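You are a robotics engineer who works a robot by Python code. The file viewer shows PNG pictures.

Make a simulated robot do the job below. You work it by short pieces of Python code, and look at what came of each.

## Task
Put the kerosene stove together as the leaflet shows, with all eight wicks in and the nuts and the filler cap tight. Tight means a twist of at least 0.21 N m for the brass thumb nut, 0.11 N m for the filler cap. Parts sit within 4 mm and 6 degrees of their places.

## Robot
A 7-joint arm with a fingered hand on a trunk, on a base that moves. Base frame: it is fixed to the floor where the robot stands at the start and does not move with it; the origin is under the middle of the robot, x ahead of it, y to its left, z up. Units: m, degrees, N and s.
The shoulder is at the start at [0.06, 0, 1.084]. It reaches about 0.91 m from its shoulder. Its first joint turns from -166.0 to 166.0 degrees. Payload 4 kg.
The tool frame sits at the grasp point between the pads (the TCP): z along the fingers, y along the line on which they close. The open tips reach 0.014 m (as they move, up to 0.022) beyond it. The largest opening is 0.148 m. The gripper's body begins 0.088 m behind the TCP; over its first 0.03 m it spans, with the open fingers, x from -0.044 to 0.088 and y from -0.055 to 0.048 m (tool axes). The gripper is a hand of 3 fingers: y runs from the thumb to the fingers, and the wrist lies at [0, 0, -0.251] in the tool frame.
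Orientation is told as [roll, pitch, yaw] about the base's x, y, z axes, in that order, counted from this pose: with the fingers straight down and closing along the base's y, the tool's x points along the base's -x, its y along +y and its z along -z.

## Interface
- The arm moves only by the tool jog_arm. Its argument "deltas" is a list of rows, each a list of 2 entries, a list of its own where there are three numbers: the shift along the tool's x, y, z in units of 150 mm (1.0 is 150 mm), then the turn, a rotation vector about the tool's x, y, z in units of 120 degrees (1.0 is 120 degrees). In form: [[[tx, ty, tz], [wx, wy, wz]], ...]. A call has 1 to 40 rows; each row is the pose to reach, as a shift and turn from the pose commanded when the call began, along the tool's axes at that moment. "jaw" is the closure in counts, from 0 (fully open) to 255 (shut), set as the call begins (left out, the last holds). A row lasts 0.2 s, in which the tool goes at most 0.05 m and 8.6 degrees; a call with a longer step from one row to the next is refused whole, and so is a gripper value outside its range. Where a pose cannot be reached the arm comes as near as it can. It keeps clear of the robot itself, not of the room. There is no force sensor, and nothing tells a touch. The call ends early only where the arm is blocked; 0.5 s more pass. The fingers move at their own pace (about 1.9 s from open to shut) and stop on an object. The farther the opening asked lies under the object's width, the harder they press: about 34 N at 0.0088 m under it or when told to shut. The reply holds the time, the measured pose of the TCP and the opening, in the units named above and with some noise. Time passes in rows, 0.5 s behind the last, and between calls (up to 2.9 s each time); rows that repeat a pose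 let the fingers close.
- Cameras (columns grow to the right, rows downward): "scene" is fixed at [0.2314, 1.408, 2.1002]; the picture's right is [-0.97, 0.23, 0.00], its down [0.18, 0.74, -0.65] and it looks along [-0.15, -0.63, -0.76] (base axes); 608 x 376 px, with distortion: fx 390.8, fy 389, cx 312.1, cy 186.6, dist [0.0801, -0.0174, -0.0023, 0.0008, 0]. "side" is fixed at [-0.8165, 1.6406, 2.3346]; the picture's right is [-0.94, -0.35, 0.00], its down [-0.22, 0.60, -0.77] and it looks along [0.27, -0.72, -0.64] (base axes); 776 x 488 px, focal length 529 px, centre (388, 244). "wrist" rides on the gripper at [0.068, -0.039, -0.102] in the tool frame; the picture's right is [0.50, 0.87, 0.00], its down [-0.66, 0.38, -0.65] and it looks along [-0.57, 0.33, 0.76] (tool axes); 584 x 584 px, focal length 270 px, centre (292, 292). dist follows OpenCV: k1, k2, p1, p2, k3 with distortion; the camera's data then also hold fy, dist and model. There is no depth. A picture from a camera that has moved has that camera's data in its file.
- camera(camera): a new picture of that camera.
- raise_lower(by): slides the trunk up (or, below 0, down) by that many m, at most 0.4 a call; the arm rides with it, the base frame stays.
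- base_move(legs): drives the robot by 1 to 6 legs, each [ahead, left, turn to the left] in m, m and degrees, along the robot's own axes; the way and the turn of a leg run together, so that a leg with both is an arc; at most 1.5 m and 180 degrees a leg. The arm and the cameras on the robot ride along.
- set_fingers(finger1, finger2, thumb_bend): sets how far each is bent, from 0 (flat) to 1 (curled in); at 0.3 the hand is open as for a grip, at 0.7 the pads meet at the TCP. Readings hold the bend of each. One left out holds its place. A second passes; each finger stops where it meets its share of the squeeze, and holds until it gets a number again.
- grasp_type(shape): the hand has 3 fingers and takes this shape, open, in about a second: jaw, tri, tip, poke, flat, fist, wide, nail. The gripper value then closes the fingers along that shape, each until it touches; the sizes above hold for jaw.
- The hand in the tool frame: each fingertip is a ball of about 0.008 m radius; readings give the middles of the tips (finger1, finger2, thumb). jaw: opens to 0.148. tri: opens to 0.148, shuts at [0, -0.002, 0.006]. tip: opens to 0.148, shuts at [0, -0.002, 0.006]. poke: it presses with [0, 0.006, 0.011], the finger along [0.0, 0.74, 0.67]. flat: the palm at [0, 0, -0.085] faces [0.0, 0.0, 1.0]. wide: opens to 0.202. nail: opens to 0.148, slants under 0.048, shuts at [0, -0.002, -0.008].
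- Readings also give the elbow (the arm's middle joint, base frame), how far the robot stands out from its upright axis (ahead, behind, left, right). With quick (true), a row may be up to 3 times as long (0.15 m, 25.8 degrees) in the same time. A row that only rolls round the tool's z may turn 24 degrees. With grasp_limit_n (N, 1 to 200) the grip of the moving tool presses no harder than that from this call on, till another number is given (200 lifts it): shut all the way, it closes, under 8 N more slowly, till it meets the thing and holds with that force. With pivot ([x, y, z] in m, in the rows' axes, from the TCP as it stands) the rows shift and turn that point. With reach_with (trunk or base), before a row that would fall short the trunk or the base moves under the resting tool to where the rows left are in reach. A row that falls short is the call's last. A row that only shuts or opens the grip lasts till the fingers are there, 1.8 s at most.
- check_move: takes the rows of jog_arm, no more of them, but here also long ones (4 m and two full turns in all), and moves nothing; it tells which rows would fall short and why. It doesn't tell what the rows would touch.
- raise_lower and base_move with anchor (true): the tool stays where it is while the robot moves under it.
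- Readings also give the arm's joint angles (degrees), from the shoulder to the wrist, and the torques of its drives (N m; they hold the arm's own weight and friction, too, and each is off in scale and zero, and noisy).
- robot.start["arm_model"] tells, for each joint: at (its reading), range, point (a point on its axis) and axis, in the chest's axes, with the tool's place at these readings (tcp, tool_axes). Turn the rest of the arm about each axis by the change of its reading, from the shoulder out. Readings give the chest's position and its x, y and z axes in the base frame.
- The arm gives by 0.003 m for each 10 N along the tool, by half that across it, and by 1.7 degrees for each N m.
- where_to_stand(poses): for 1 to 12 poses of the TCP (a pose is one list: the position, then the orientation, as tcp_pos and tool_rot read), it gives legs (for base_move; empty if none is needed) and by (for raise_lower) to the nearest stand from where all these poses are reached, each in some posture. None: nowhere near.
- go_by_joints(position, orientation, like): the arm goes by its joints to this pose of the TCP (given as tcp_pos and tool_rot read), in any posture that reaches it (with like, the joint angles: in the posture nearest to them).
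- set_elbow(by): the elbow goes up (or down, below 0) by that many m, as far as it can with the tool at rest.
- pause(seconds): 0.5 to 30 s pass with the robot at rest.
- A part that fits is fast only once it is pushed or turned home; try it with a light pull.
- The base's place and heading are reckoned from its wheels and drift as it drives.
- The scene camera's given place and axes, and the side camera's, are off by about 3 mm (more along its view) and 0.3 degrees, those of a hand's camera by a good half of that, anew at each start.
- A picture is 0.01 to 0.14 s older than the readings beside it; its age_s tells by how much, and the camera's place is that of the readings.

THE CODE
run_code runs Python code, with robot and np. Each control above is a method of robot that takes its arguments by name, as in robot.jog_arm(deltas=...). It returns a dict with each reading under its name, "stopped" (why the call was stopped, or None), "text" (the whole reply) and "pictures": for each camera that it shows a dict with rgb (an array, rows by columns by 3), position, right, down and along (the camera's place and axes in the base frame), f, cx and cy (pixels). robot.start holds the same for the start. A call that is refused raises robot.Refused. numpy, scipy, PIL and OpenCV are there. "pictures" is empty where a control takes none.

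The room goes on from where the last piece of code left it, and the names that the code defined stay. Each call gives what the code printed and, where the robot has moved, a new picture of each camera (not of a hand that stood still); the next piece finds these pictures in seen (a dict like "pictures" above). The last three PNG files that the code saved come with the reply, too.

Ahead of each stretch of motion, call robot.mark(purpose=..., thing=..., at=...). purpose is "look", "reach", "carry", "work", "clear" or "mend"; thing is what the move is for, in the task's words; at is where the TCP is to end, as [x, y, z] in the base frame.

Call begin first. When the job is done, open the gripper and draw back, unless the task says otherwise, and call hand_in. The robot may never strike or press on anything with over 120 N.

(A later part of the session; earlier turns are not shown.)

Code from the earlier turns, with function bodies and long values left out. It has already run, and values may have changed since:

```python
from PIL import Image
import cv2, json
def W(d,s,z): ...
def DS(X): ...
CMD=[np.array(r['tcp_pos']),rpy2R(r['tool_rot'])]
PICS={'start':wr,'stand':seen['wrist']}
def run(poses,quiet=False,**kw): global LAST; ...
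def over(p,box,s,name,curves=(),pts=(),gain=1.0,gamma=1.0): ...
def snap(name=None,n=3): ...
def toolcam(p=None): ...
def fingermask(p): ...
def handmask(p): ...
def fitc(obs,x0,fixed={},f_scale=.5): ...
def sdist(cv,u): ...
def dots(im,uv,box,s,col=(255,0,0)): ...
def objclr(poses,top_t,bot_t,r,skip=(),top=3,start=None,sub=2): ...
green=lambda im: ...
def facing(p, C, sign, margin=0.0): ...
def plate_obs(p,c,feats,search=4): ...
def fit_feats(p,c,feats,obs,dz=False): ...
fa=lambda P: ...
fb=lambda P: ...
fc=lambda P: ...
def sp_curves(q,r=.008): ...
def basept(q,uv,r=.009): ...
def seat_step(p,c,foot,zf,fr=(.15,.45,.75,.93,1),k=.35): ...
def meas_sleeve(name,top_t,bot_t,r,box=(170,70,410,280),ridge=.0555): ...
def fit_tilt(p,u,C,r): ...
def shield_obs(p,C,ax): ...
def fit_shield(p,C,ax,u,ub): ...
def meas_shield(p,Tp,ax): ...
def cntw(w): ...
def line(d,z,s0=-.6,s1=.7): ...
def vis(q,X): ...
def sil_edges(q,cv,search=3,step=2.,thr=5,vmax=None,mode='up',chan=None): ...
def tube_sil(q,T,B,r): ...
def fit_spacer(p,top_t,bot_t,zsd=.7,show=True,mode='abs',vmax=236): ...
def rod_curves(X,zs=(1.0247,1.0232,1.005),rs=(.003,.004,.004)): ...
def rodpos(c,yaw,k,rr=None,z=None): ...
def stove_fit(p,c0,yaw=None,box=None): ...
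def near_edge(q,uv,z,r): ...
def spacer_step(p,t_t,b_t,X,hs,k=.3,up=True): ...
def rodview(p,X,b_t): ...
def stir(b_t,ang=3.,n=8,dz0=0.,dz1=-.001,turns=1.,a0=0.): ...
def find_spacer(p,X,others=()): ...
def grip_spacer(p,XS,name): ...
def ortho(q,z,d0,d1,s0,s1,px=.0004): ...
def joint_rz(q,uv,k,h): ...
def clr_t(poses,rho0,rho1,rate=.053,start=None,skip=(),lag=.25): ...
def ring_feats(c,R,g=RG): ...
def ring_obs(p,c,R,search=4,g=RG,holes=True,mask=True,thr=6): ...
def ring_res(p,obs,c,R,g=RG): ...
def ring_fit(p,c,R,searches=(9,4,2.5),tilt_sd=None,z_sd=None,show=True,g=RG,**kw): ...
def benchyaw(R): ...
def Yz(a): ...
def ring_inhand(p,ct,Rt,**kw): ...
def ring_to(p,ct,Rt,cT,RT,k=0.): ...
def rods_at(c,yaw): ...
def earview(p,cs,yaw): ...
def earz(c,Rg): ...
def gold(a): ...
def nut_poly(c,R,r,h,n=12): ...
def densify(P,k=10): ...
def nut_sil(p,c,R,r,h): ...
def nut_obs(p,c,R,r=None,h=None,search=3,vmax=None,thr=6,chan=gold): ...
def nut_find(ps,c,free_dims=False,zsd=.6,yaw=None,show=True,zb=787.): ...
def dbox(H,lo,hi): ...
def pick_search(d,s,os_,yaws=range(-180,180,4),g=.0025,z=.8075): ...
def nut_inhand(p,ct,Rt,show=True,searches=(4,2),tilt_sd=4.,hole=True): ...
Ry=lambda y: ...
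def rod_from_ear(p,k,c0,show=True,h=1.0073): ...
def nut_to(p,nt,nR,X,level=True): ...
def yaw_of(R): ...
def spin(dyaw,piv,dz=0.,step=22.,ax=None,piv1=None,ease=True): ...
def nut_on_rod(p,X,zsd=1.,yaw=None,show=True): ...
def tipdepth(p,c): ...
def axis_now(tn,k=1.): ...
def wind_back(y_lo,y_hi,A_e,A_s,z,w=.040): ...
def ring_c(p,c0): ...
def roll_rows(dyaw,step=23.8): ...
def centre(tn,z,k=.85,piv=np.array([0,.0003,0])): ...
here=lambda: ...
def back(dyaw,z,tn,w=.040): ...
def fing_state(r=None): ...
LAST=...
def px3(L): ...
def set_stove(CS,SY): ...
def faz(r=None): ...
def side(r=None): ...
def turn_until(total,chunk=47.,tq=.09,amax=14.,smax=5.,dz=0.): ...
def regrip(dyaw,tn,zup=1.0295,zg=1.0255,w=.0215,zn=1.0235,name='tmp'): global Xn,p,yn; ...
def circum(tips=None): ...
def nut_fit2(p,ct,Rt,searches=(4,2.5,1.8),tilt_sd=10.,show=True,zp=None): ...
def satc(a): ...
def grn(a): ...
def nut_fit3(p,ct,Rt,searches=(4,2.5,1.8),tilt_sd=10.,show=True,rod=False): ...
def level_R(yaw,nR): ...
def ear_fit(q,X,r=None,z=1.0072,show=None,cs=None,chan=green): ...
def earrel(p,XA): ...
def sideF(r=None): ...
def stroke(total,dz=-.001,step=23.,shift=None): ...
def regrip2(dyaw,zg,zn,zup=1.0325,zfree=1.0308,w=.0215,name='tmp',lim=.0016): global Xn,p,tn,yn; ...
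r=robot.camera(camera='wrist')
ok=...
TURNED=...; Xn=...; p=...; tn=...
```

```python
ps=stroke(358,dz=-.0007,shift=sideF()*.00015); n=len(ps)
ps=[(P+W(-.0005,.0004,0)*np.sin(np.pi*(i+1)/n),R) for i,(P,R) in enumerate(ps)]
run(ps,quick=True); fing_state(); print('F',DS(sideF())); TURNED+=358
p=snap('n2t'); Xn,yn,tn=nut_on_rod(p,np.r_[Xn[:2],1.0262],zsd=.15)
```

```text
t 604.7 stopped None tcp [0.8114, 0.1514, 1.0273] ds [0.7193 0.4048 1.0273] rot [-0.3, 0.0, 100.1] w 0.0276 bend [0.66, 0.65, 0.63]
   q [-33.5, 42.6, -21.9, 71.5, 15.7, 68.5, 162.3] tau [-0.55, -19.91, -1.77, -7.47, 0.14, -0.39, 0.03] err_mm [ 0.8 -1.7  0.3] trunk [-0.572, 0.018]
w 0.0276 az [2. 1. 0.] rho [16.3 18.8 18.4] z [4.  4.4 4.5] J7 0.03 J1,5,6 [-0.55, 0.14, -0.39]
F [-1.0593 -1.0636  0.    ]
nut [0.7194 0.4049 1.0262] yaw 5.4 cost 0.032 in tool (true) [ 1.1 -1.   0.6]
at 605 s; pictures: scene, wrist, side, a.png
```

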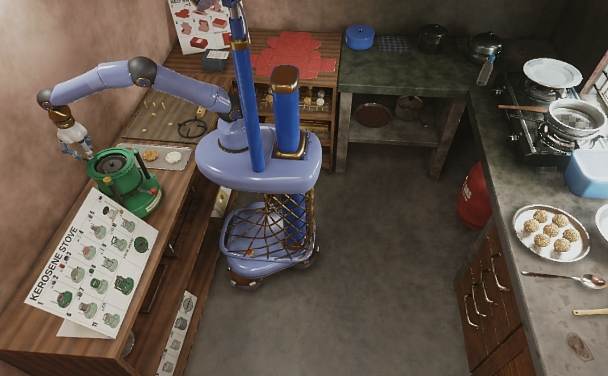

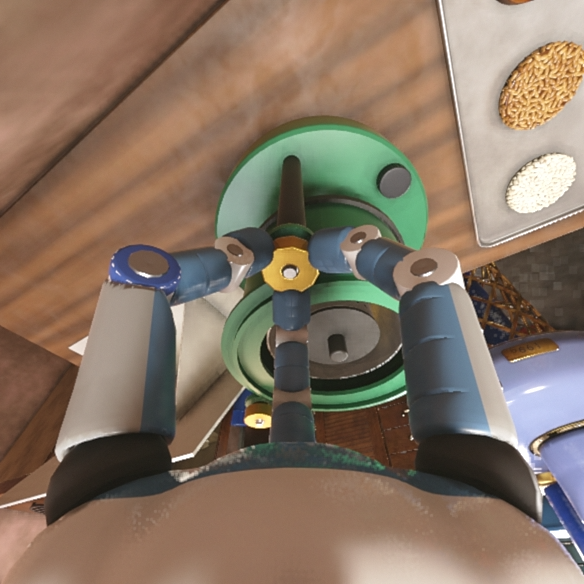

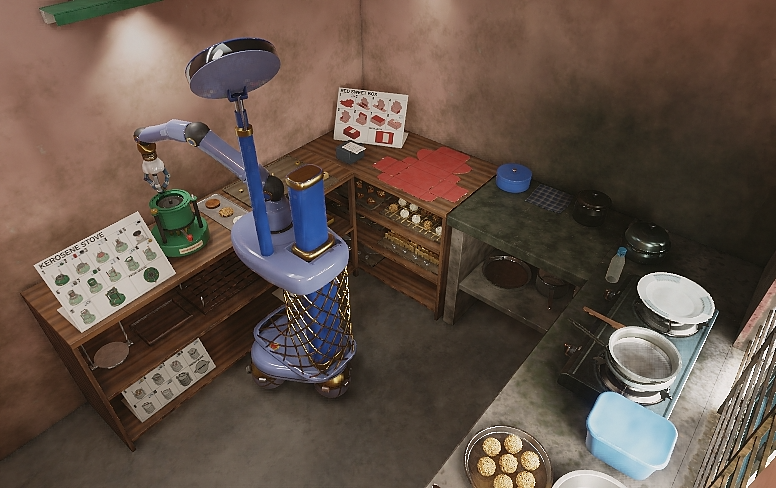

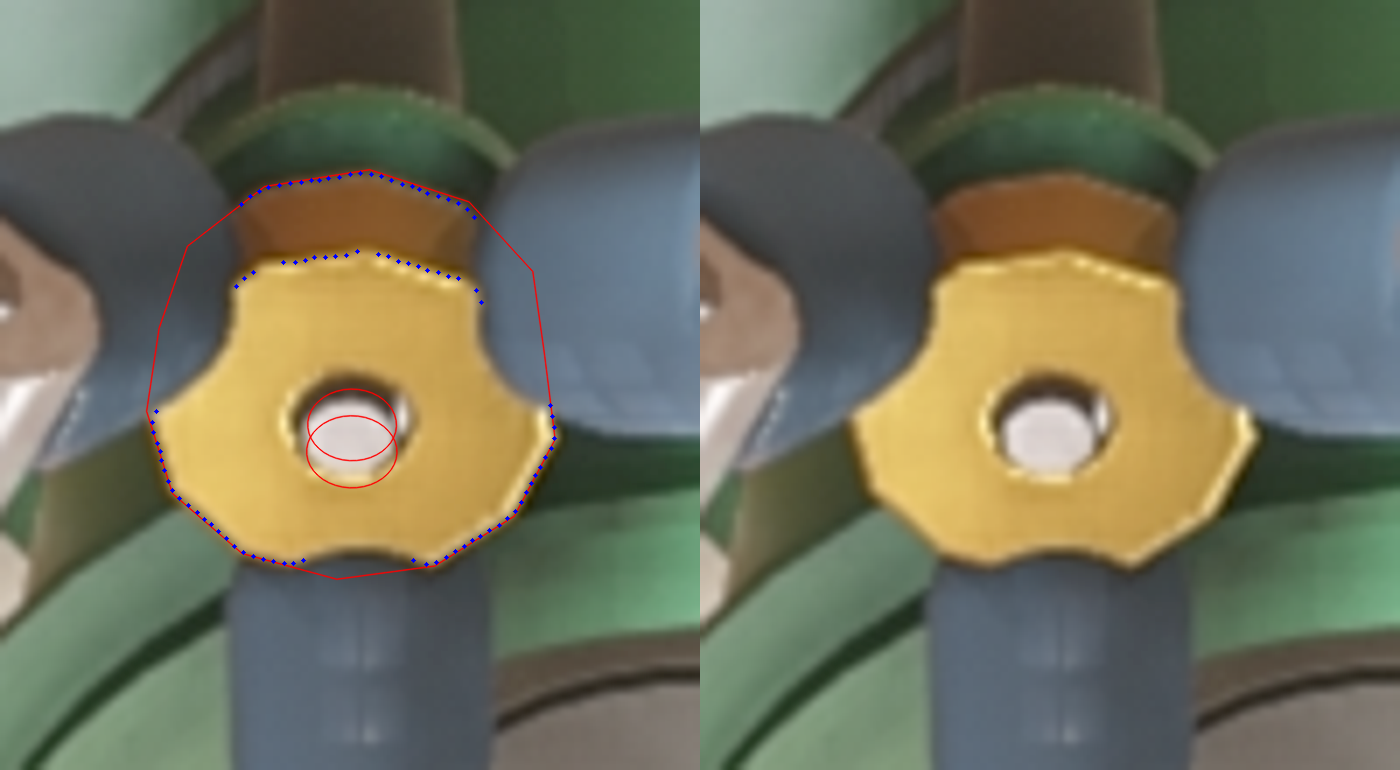

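```python
def regrip2(dyaw,zg,zn,zup=1.0320,zfree=1.0298,w=.0215,name='tmp',lim=.0018):
    global p,Xn,yn,tn
    P0=CMD[0].copy(); R0=CMD[1].copy(); n=int(np.ceil(abs(dyaw)/24+.8)); st=np.ones(n); st[0]=.5; st[-1]=.7; f=np.cumsum(st)/st.sum()
    sh=sideF()*.00022
    rows=[(P0+sh+[0,0,.0008],R0),(np.r_[(P0+sh)[:2],(P0[2]+2*zup)/3],Yz(2)@R0)]+[(np.r_[(P0+sh)[:2],zup if i<n-1 else max(zg,zfree)],Yz(2+(dyaw-2)*t)@R0) for i,t in enumerate(f)]
    run(rows,jaw=cntw(.040),quiet=True,quick=True); print('q7',LAST['joint angles'][6],'z',LAST['tcp_pos'][2],end=' '); fing_state()
    p=snap(name+'a'); Xn,yn,tn=nut_on_rod(p,np.r_[Xn[:2],zn],zsd=.15,show=False)
    if np.hypot(tn[0],tn[1]-.0003)>lim:
        run([centre(tn,CMD[0][2]-.0005,k=.8)],quiet=True)
        p=snap(name+'b'); Xn,yn,tn=nut_on_rod(p,np.r_[Xn[:2],zn],zsd=.15,show=False)
    zc=zg-(p['tcp'][2]-CMD[0][2]); T=centre(tn,zc,k=.6)
    run([T,T],jaw=cntw(w),quiet=True); print('z',LAST['tcp_pos'][2],'J2',LAST['joint torques'][1],end=' '); fing_state(); print('F',DS(sideF()).round(1))
    p=snap(name+'c'); Xn,yn,tn=nut_on_rod(p,np.r_[Xn[:2],zn],zsd=.15)
def grip_ok():
    rho=np.hypot(*np.array(LAST['fingertips'])[:,:2].T)
    return np.abs(faz()).max()<8 and side()<3.5 and np.hypot(*tn[:2])<.0022 and -.001<tn[2]<.0028 and rho.mean()<.0205
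regrip2(345,1.0271,1.0262,name='n2w'); print(grip_ok())
```

```text
q7 -152.2 z 1.0302 w 0.0401 az [-1.  1.  1.] rho [28.2 27.8 28.5] z [5.4 5.7 5.5] J7 0.04 J1,5,6 [0.43, 0.05, -0.07]
nut [0.7193 0.405  1.0262] yaw 5.4 cost 0.032 in tool (true) [ 0.5 -0.1  3.7]
z 1.0266 J2 -18.07 w 0.0252 az [ 1. -1. -1.] rho [18.4 19.7 19.4] z [4.6 5.4 6.2] J7 0.03 J1,5,6 [0.22, -0.21, 0.22]
F [0.4 1.2 0. ]
nut [0.72   0.405  1.0261] yaw 3.5 cost 0.056 in tool (true) [ 1.8 -0.3  0.2]
True
at 611 s; pictures: scene, wrist, side, a.png
```

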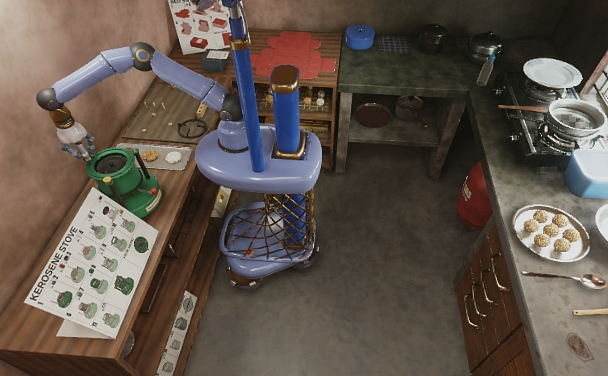

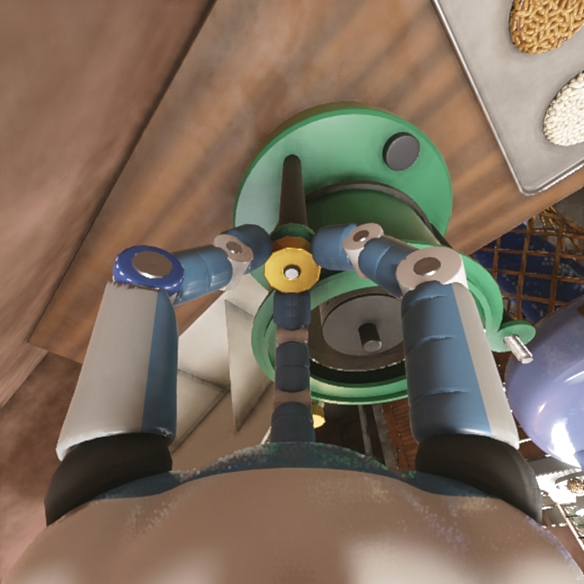

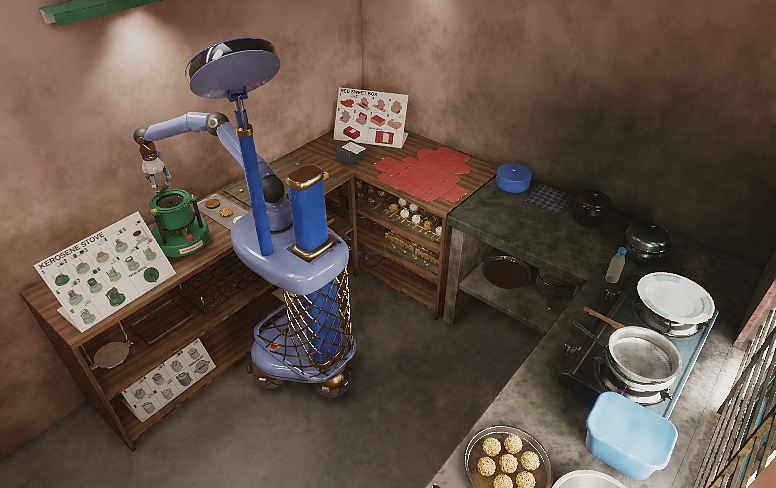

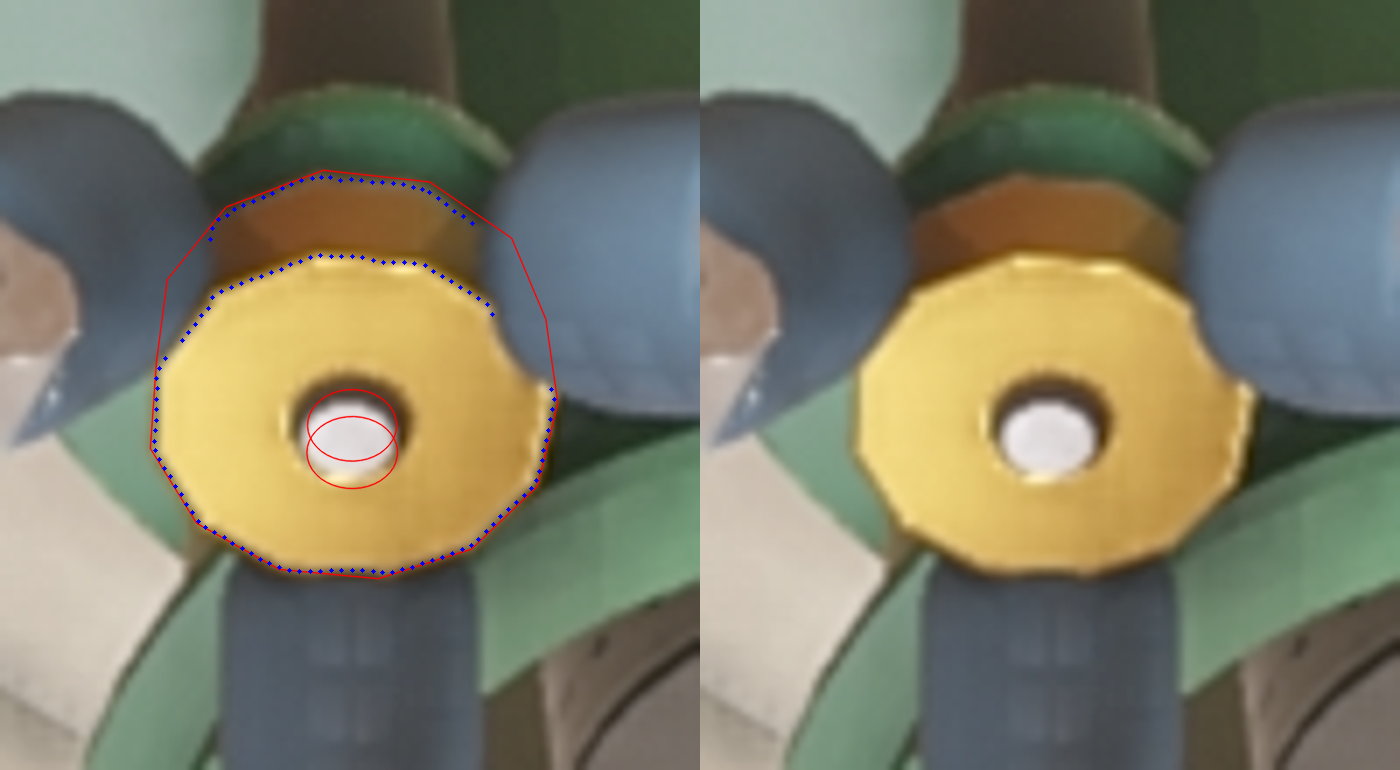

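```python
ps=stroke(230,dz=-.0002); n=len(ps)
ps=[(P+W(-.0004,.0003,0)*np.sin(np.pi*.64*(i+1)/n),R) for i,(P,R) in enumerate(ps)]
run(ps,quick=True); fing_state(); print('F',DS(sideF())); TURNED+=230
if LAST['joint torques'][6]<.09 and np.abs(faz()).max()<9 and side()<5:
    run(stroke(118,dz=-.0001,shift=sideF()*.00015),quick=True); fing_state(); print('F',DS(sideF())); TURNED+=118
p=snap('n2x'); Xn,yn,tn=nut_on_rod(p,np.r_[Xn[:2],1.0253],zsd=.15); print(TURNED)
```

```text
t 613.2 stopped None tcp [0.8107, 0.1521, 1.0249] ds [0.7184 0.4052 1.0249] rot [-0.2, 0.0, -145.1] w 0.0262 bend [0.65, 0.66, 0.64]
   q [-20.0, 41.5, 1.3, 70.9, -0.8, 67.8, 57.5] tau [-0.14, -20.46, 0.67, -7.52, -0.01, -0.62, -0.04] err_mm [ 0.5 -0.9 -1.9] trunk [-0.572, 0.018]
w 0.0262 az [ 0.  3. -1.] rho [18.9 17.6 16.6] z [3.5 4.8 4. ] J7 -0.04 J1,5,6 [-0.14, -0.01, -0.62]
F [-1.941  -0.9437  0.    ]
t 614.9 stopped None tcp [0.8119, 0.1537, 1.0253] ds [0.7191 0.4071 1.0253] rot [-0.2, -0.1, 97.3] w 0.026 bend [0.65, 0.66, 0.64]
   q [-33.6, 42.8, -21.9, 71.5, 16.0, 68.4, 165.2] tau [1.05, -19.51, -2.94, -5.51, -0.53, 0.39, 0.01] err_mm [ 2.   0.8 -1.4] trunk [-0.572, 0.018]
w 0.026 az [ 0.  3. -1.] rho [18.9 17.4 16.6] z [3.5 4.9 4. ] J7 0.01 J1,5,6 [1.05, -0.53, 0.39]
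F [1.3665 2.347  0.    ]
nut [0.7198 0.4045 1.0252] yaw 18.0 cost 0.049 in tool (true) [ 3.2 -0.6 -0.2]
1400
at 615 s; pictures: scene, wrist, side, a.png
```

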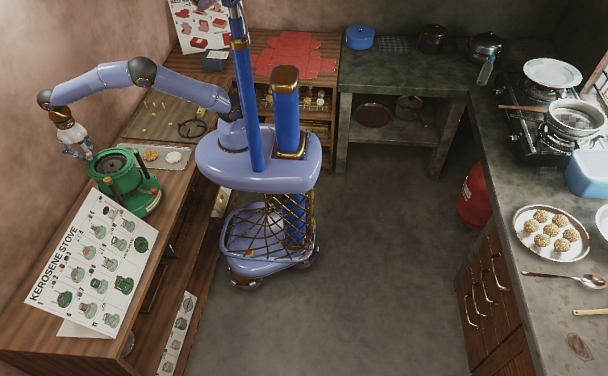

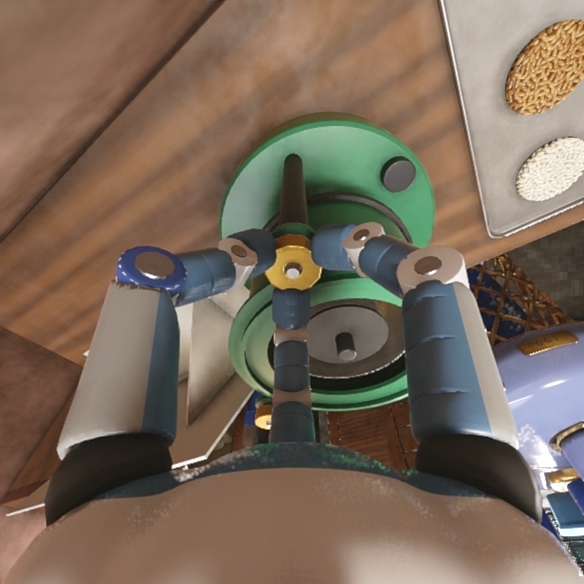

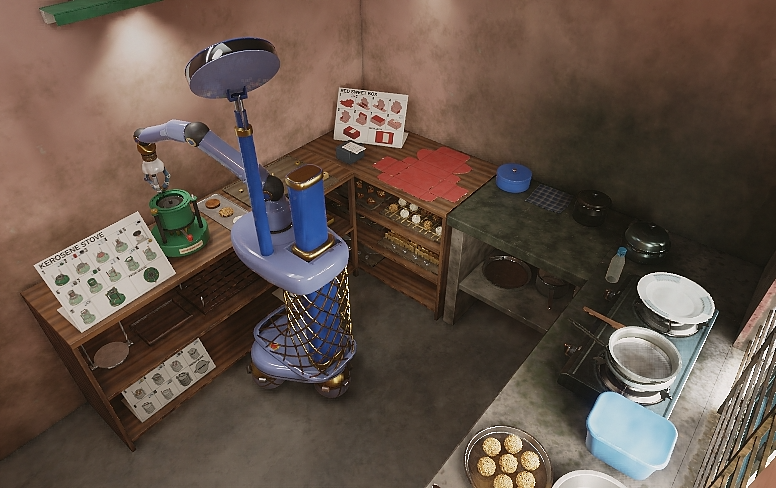

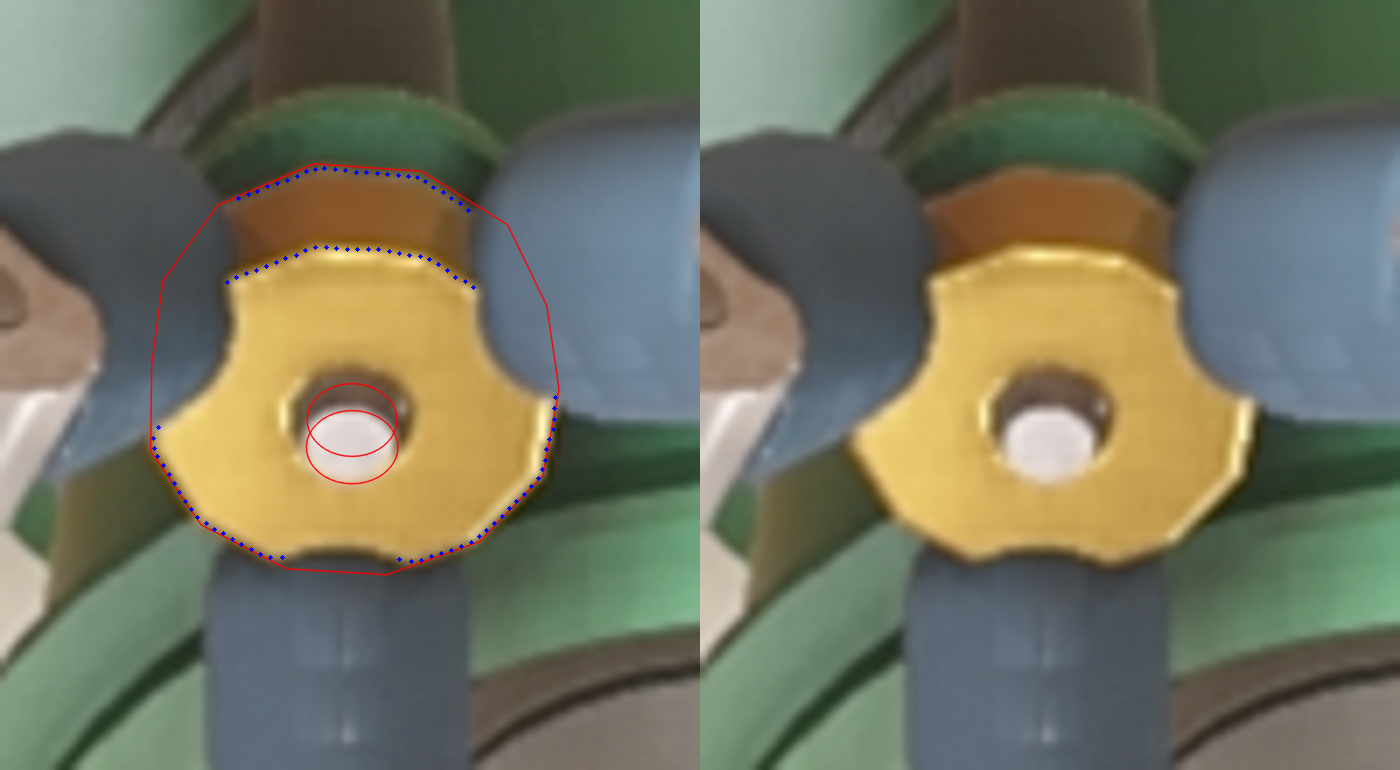

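```python
regrip2(335,1.0262,1.0246,name='n2y',w=.020,lim=.0015); print(grip_ok())
```

```text
q7 -140.2 z 1.0287 w 0.0416 az [ 1. -0.  1.] rho [27.5 28.5 27.5] z [6.8 6.  6. ] J7 0.0 J1,5,6 [-0.02, 0.07, -0.12]
nut [0.7197 0.4051 1.0245] yaw 17.5 cost 0.047 in tool (true) [ 1.3 -0.4  4.6]
z 1.0267 J2 -18.53 w 0.0251 az [-0. -1. -1.] rho [18.2 19.9 17.4] z [5.5 4.6 5. ] J7 0.06 J1,5,6 [0.28, -0.22, -0.36]
F [-1.3 -0.2  0. ]
nut [0.7193 0.4054 1.0245] yaw 16.8 cost 0.048 in tool (true) [0.6 0.7 2.2]
True
at 621 s; pictures: scene, wrist, side, a.png
```

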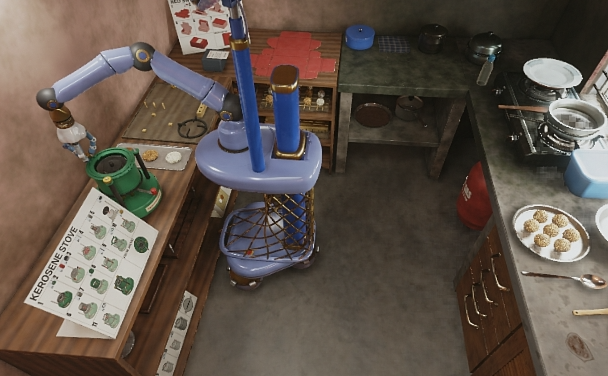

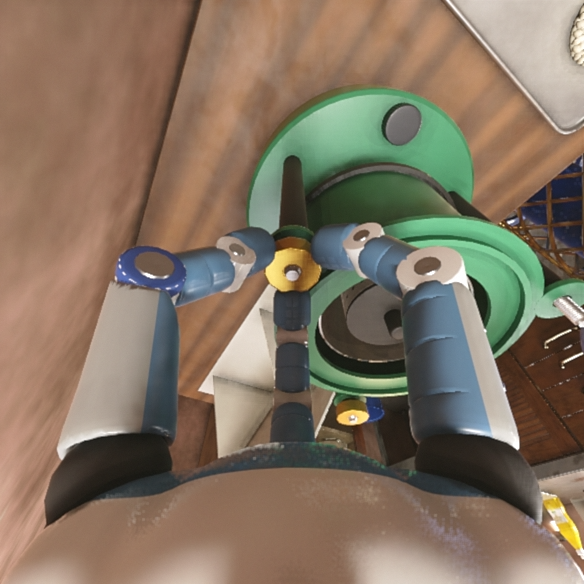

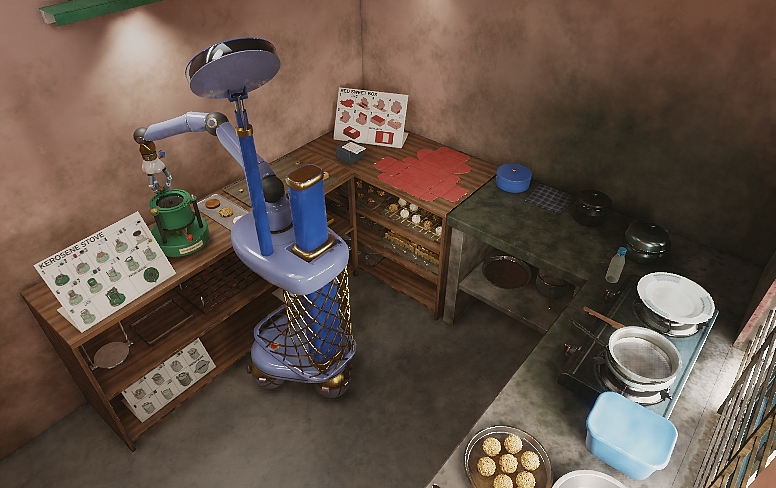

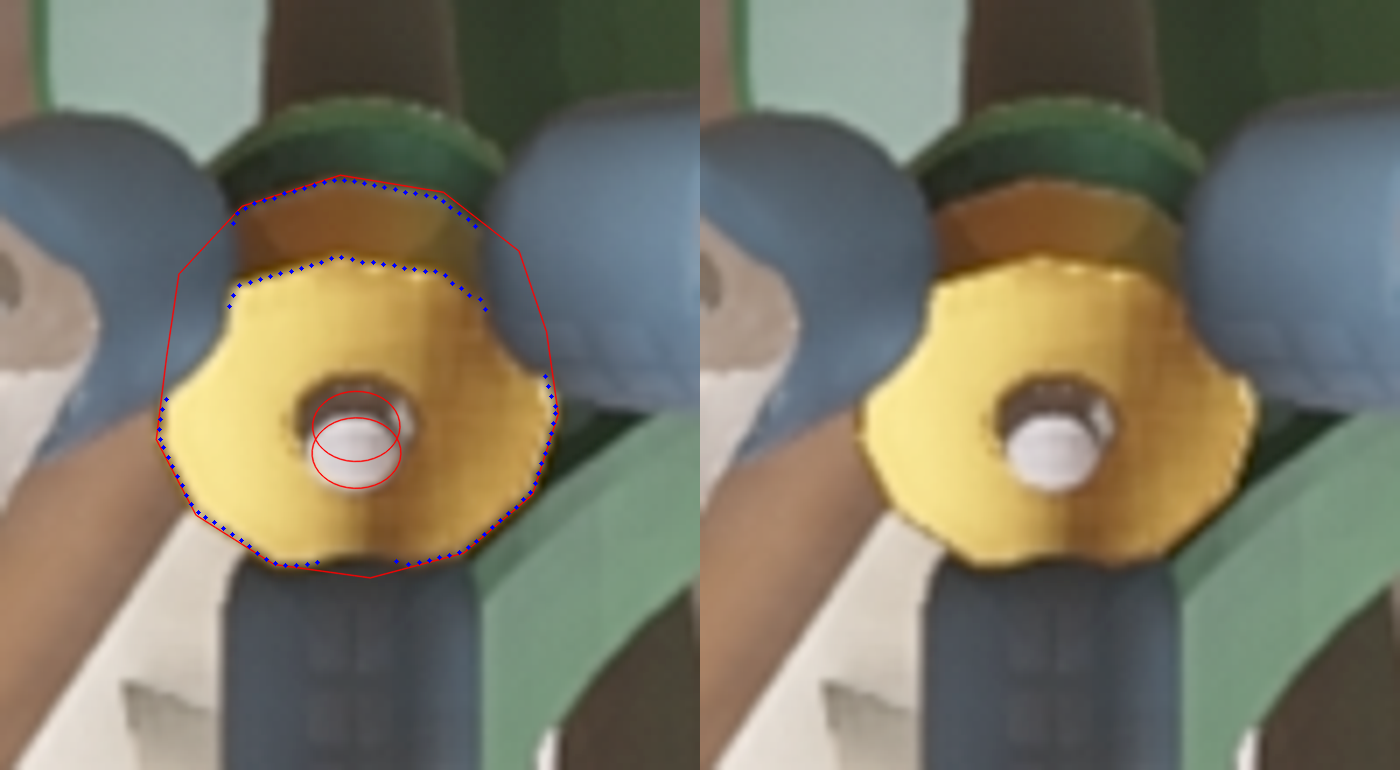

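```python
d=turn_until(190,chunk=46.,tq=.09,dz=-.0012); TURNED+=d; print(TURNED,'z',LAST['tcp_pos'][2],'J2',LAST['joint torques'][1],'F',DS(sideF()))
p=snap('n2z'); Xn,yn,tn=nut_on_rod(p,np.r_[Xn[:2],1.0238],zsd=.15)
```

```text
46 q7 -98.3 w 0.0261 az [-4. -1.  2.] rho [17.2 19.9 16.7] z [3.7 4.6 4. ] J7 -0.03 J1,5,6 [0.34, -0.24, -0.49]
92 q7 -56.8 w 0.0256 az [-4. -1.  2.] rho [17.2 19.9 16.7] z [3.7 4.6 4. ] J7 0.05 J1,5,6 [1.29, -0.5, -1.1]
138 q7 -14.3 w 0.0253 az [-4.  2. -1.] rho [17.2 19.2 17.7] z [3.7 4.3 5.5] J7 0.08 J1,5,6 [3.09, -1.3, -0.98]
1538.0 z 1.0258 J2 -19.29 F [-5.6915  2.9581  0.    ]
nut [0.7196 0.4063 1.0238] yaw 27.1 cost 0.054 in tool (true) [0.1 0.7 2.3]
at 623 s; pictures: scene, wrist, side, a.png
```

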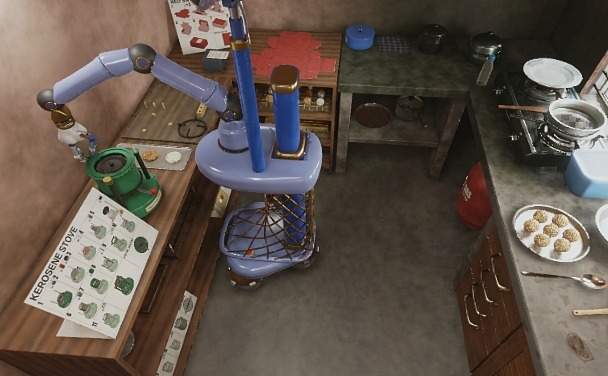

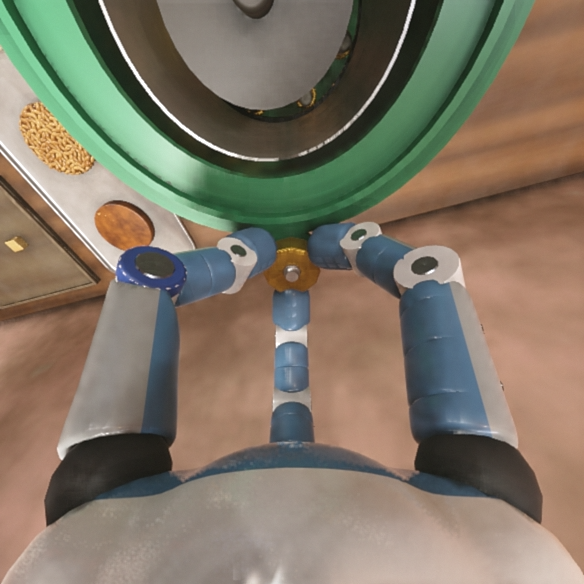

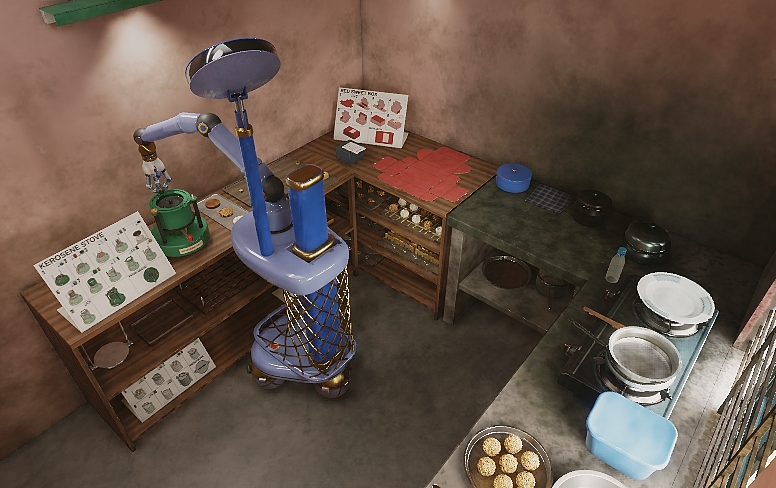

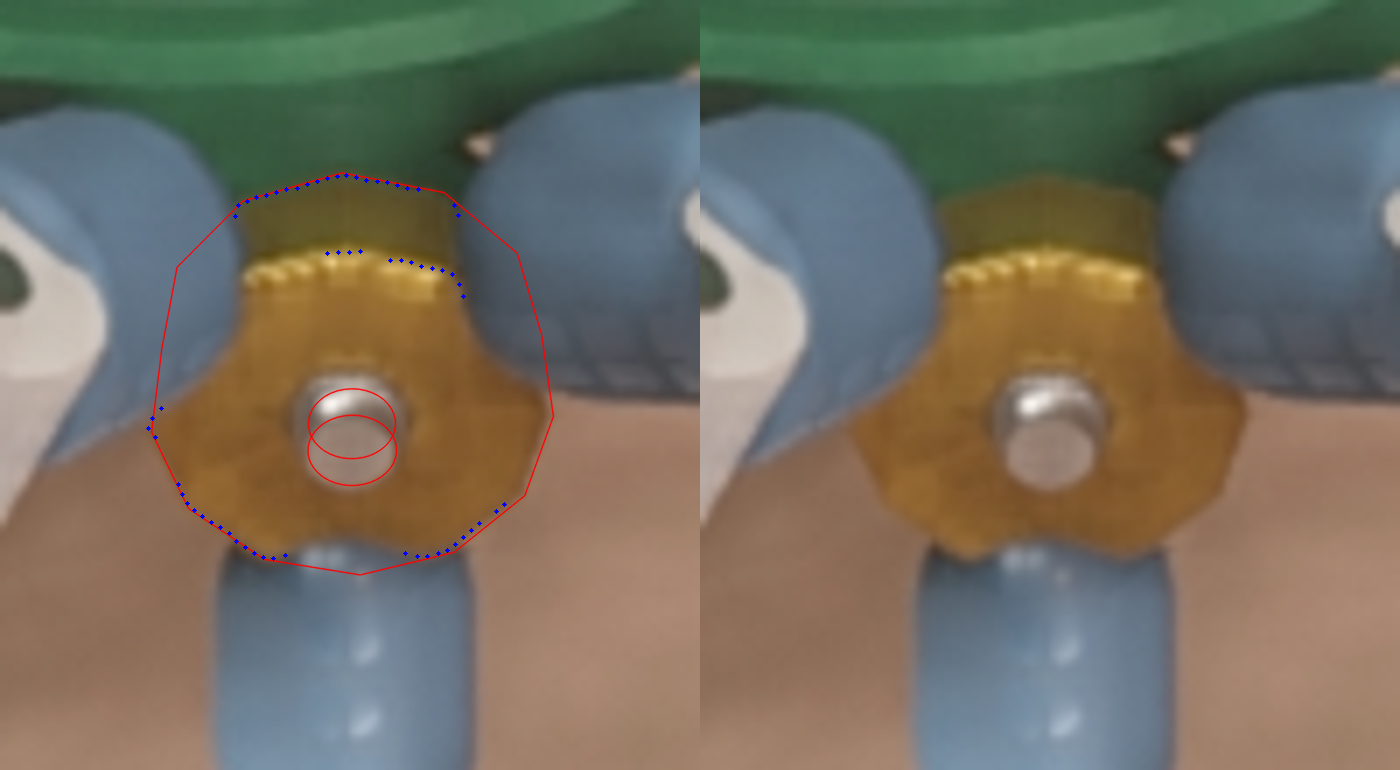

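```python
def tighten(total,chunk=23.,tq=.15,amax=16.,smax=7.,k=.0002):
    global TURNED
    done=0
    while done<total-1:
        a=min(chunk,total-done); P0=CMD[0].copy(); R0=CMD[1].copy(); F=sideF(); sh=F*k if np.linalg.norm(F)>1.5 else F*0
        n=int(np.ceil(a/23.5))
        run([(P0+sh,Yz(-a*(i+1)/n)@R0) for i in range(n)],quiet=True,quick=True); done+=a; TURNED+=a
        print(TURNED,'q7',LAST['joint angles'][6],'z',LAST['tcp_pos'][2],'J2',LAST['joint torques'][1],'F',DS(sideF())[:2].round(1),end=' '); fing_state()
        if LAST['stopped'] or LAST['joint torques'][6]>tq or np.abs(faz()).max()>amax or np.linalg.norm(sideF())>smax or LAST['joint angles'][6]>162: break
    return done
tighten(92,23,tq=.15)
p=snap('n2A'); Xn,yn,tn=nut_on_rod(p,np.r_[Xn[:2],1.0238],zsd=.15)
```

```text
1561.0 q7 6.2 z 1.0256 J2 -18.35 F [-0.9  3.3] w 0.0255 az [-4. -1.  5.] rho [17.2 19.5 16.9] z [3.7 5.3 3.9] J7 0.06 J1,5,6 [2.71, -0.81, 0.1]
1584.0 q7 27.3 z 1.0249 J2 -18.72 F [2.4 1.5] w 0.0247 az [ 2. -3. -1.] rho [16.1 16.1 14.8] z [3.4 3.7 3.7] J7 0.18 J1,5,6 [0.6, -0.13, 0.64]
nut [0.7204 0.4053 1.0238] yaw 19.0 cost 0.074 in tool (true) [ 0.8 -0.1  1.8]
at 625 s; pictures: scene, wrist, side, a.png
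```

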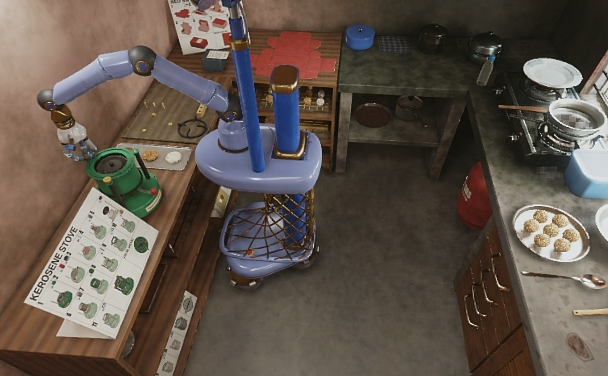

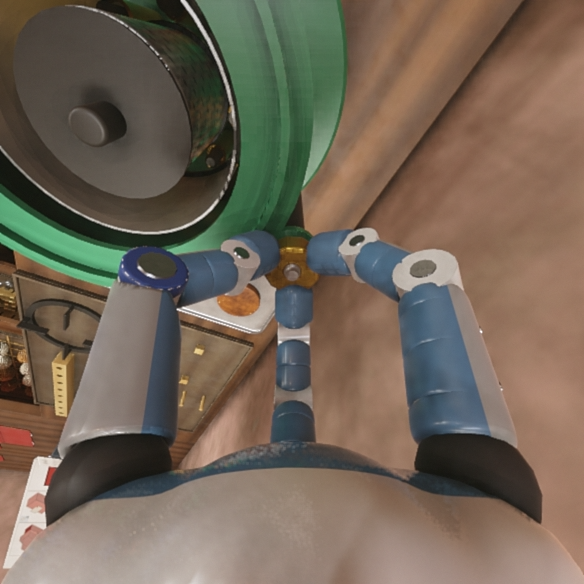

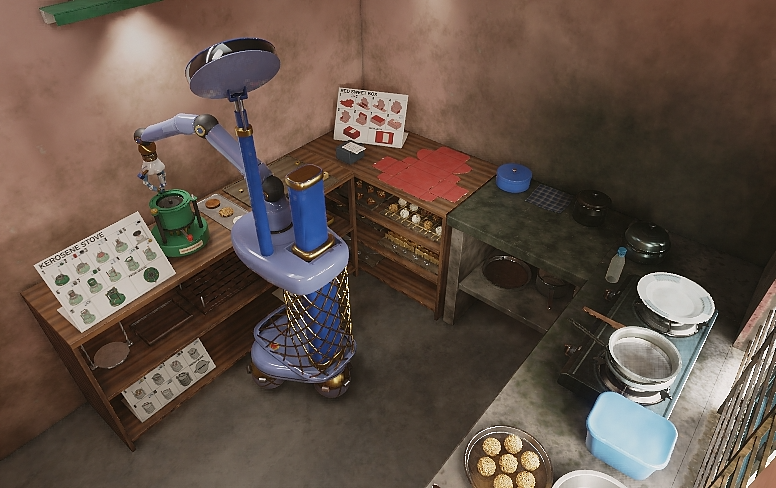

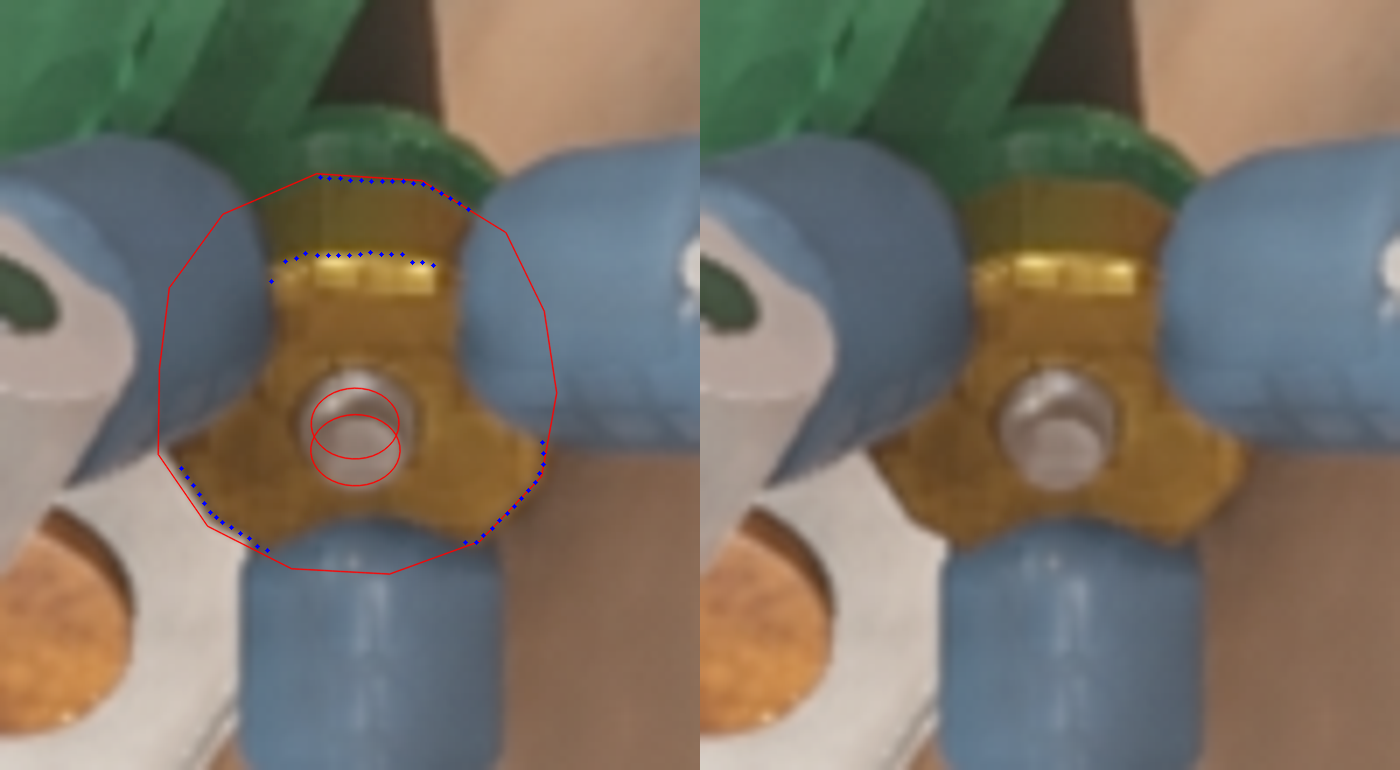

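```python
ims=[]
for k in ('n1Bc','n1C','n1D','n1E','n1F','n1G','n1H','n2yc','n2z','n2A'):
    q=PICS[k]; tips=np.array(q['tips']); print(k,'z',q['read'][0][2],'cmd',q['cmd'][0][2].round(4),'yaw',round(yaw_of(q['read'][1])),'rho',(np.hypot(*tips[:,:2].T)*1000).round(1),'tz',(tips[:,2]*1000).round(1),'tau',q['tau'])
    im=over(toolcam(q),(247,225,337,315),3.2,None,gamma=.8); cv2.putText(im,k,(3,14),0,.5,(255,0,0),1); ims.append(im)
Image.fromarray(np.vstack([np.hstack(ims[:5]),np.hstack(ims[5:])])).save('a.png')
```

```text
n1Bc z 1.0237 cmd 1.0255 yaw -59 rho [18.8 17.8 17.7] tz [4.2 4.1 4.2] tau [1.14, -16.6, 2.24, -6.2, -0.43, 0.37, -0.03]
n1C z 1.0236 cmd 1.0255 yaw -73 rho [18.5 17.6 17.7] tz [4.7 3.4 4.2] tau [-0.17, -17.9, 2.78, -5.97, 0.21, 0.65, 0.05]
n1D z 1.0235 cmd 1.0255 yaw -167 rho [18.2 17.7 18.7] tz [3.7 4.  3.4] tau [-0.93, -18.23, 1.86, -6.77, 0.35, 0.18, 0.18]
n1E z 1.0235 cmd 1.0255 yaw 146 rho [15.5 16.1 16.9] tz [2.4 3.3 3.1] tau [-0.48, -18.36, 1.19, -7.92, 0.46, -0.41, 0.29]
n1F z 1.0245 cmd 1.0255 yaw 146 rho [14.9 16.1 17.2] tz [3.  3.3 3.7] tau [-0.3, -19.0, 0.92, -8.01, 0.41, -0.71, 0.29]
n1G z 1.0242 cmd 1.0255 yaw 140 rho [14.7 14.8 17.2] tz [2.9 3.1 3.7] tau [0.35, -19.04, 0.09, -8.47, 0.07, -0.69, 0.36]
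n1H z 1.0274 cmd 1.0255 yaw 139 rho [24.  28.  27.5] tz [5.4 6.2 5.1] tau [1.06, -14.47, -0.93, -4.97, -0.6, 0.15, 0.03]
n2yc z 1.0267 cmd 1.0269 yaw 72 rho [18.2 19.9 17.4] tz [5.5 4.6 5. ] tau [0.28, -18.53, 4.07, -5.9, -0.22, -0.36, 0.06]
n2z z 1.0258 cmd 1.0257 yaw -66 rho [17.2 19.2 17.7] tz [3.7 4.3 5.5] tau [3.09, -19.29, -0.86, -7.97, -1.3, -0.98, 0.08]
n2A z 1.0249 cmd 1.0257 yaw -112 rho [16.1 16.1 14.8] tz [3.4 3.7 3.7] tau [0.6, -18.72, -0.14, -5.23, -0.13, 0.64, 0.18]
at 625 s; pictures: a.png
```

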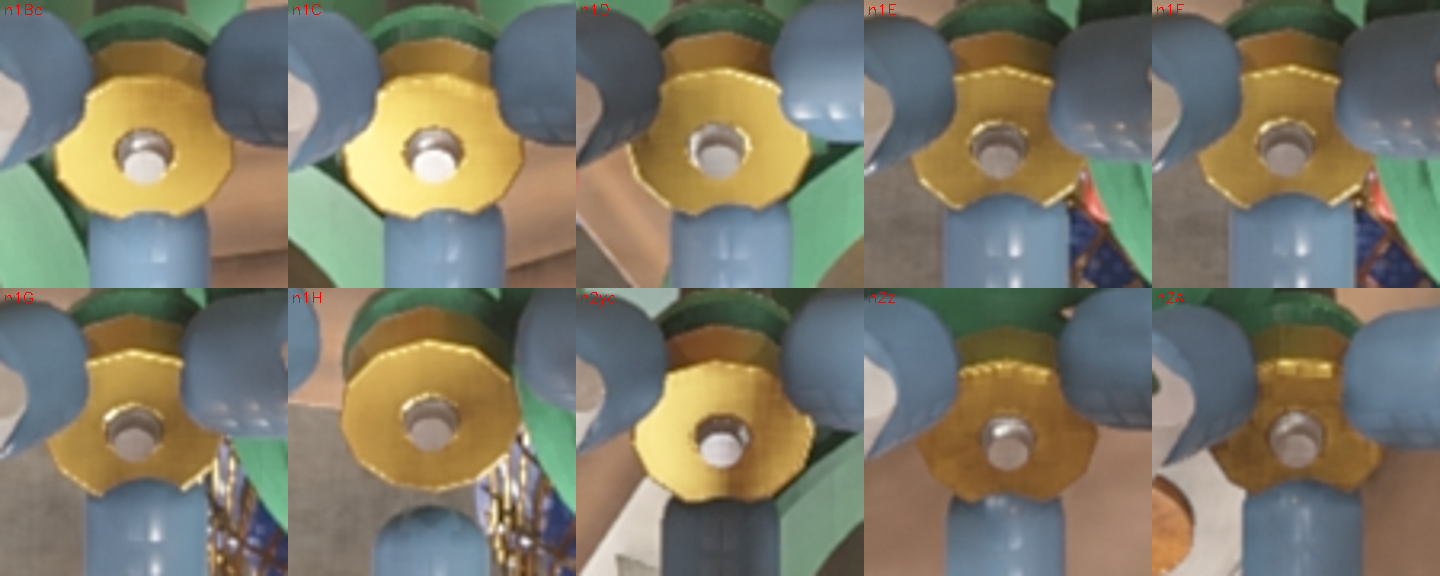

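```python
P0=CMD[0].copy(); R0=CMD[1].copy(); sh=sideF()*.0002; Q=P0+sh
rows=[(Q+[0,0,.0012],R0),(np.r_[Q[:2],1.0305],R0),(np.r_[Q[:2],1.0315],Yz(-18)@R0),(np.r_[Q[:2],1.031],Yz(-42)@R0),(np.r_[Q[:2],1.028],Yz(-63)@R0),(np.r_[Q[:2],1.0255],Yz(-63)@R0)]
run(rows,jaw=cntw(.040),quick=True); fing_state()
p=snap('n2B'); Xn,yn,tn=nut_on_rod(p,np.r_[Xn[:2],1.0238],zsd=3)
```

```text
t 626.5 stopped None tcp [0.8122, 0.152, 1.0252] ds [0.7199 0.4056 1.0252] rot [-0.2, 0.2, -174.4] w 0.0413 bend [0.59, 0.59, 0.59]
   q [-24.0, 41.3, -5.2, 71.2, 3.8, 67.5, 84.3] tau [0.17, -18.67, -0.02, -6.23, -0.01, -0.12, -0.03] err_mm [ 2.  -2.2 -0.3] trunk [-0.572, 0.018]
w 0.0413 az [ 0. -1.  1.] rho [27.7 28.1 27.3] z [5.7 5.7 5.5] J7 -0.03 J1,5,6 [0.17, -0.01, -0.12]
nut [0.7197 0.4047 1.0231] yaw 16.6 cost 0.041 in tool (true) [0.7 0.4 2.9]
at 626 s; pictures: scene, wrist, side, a.png
```

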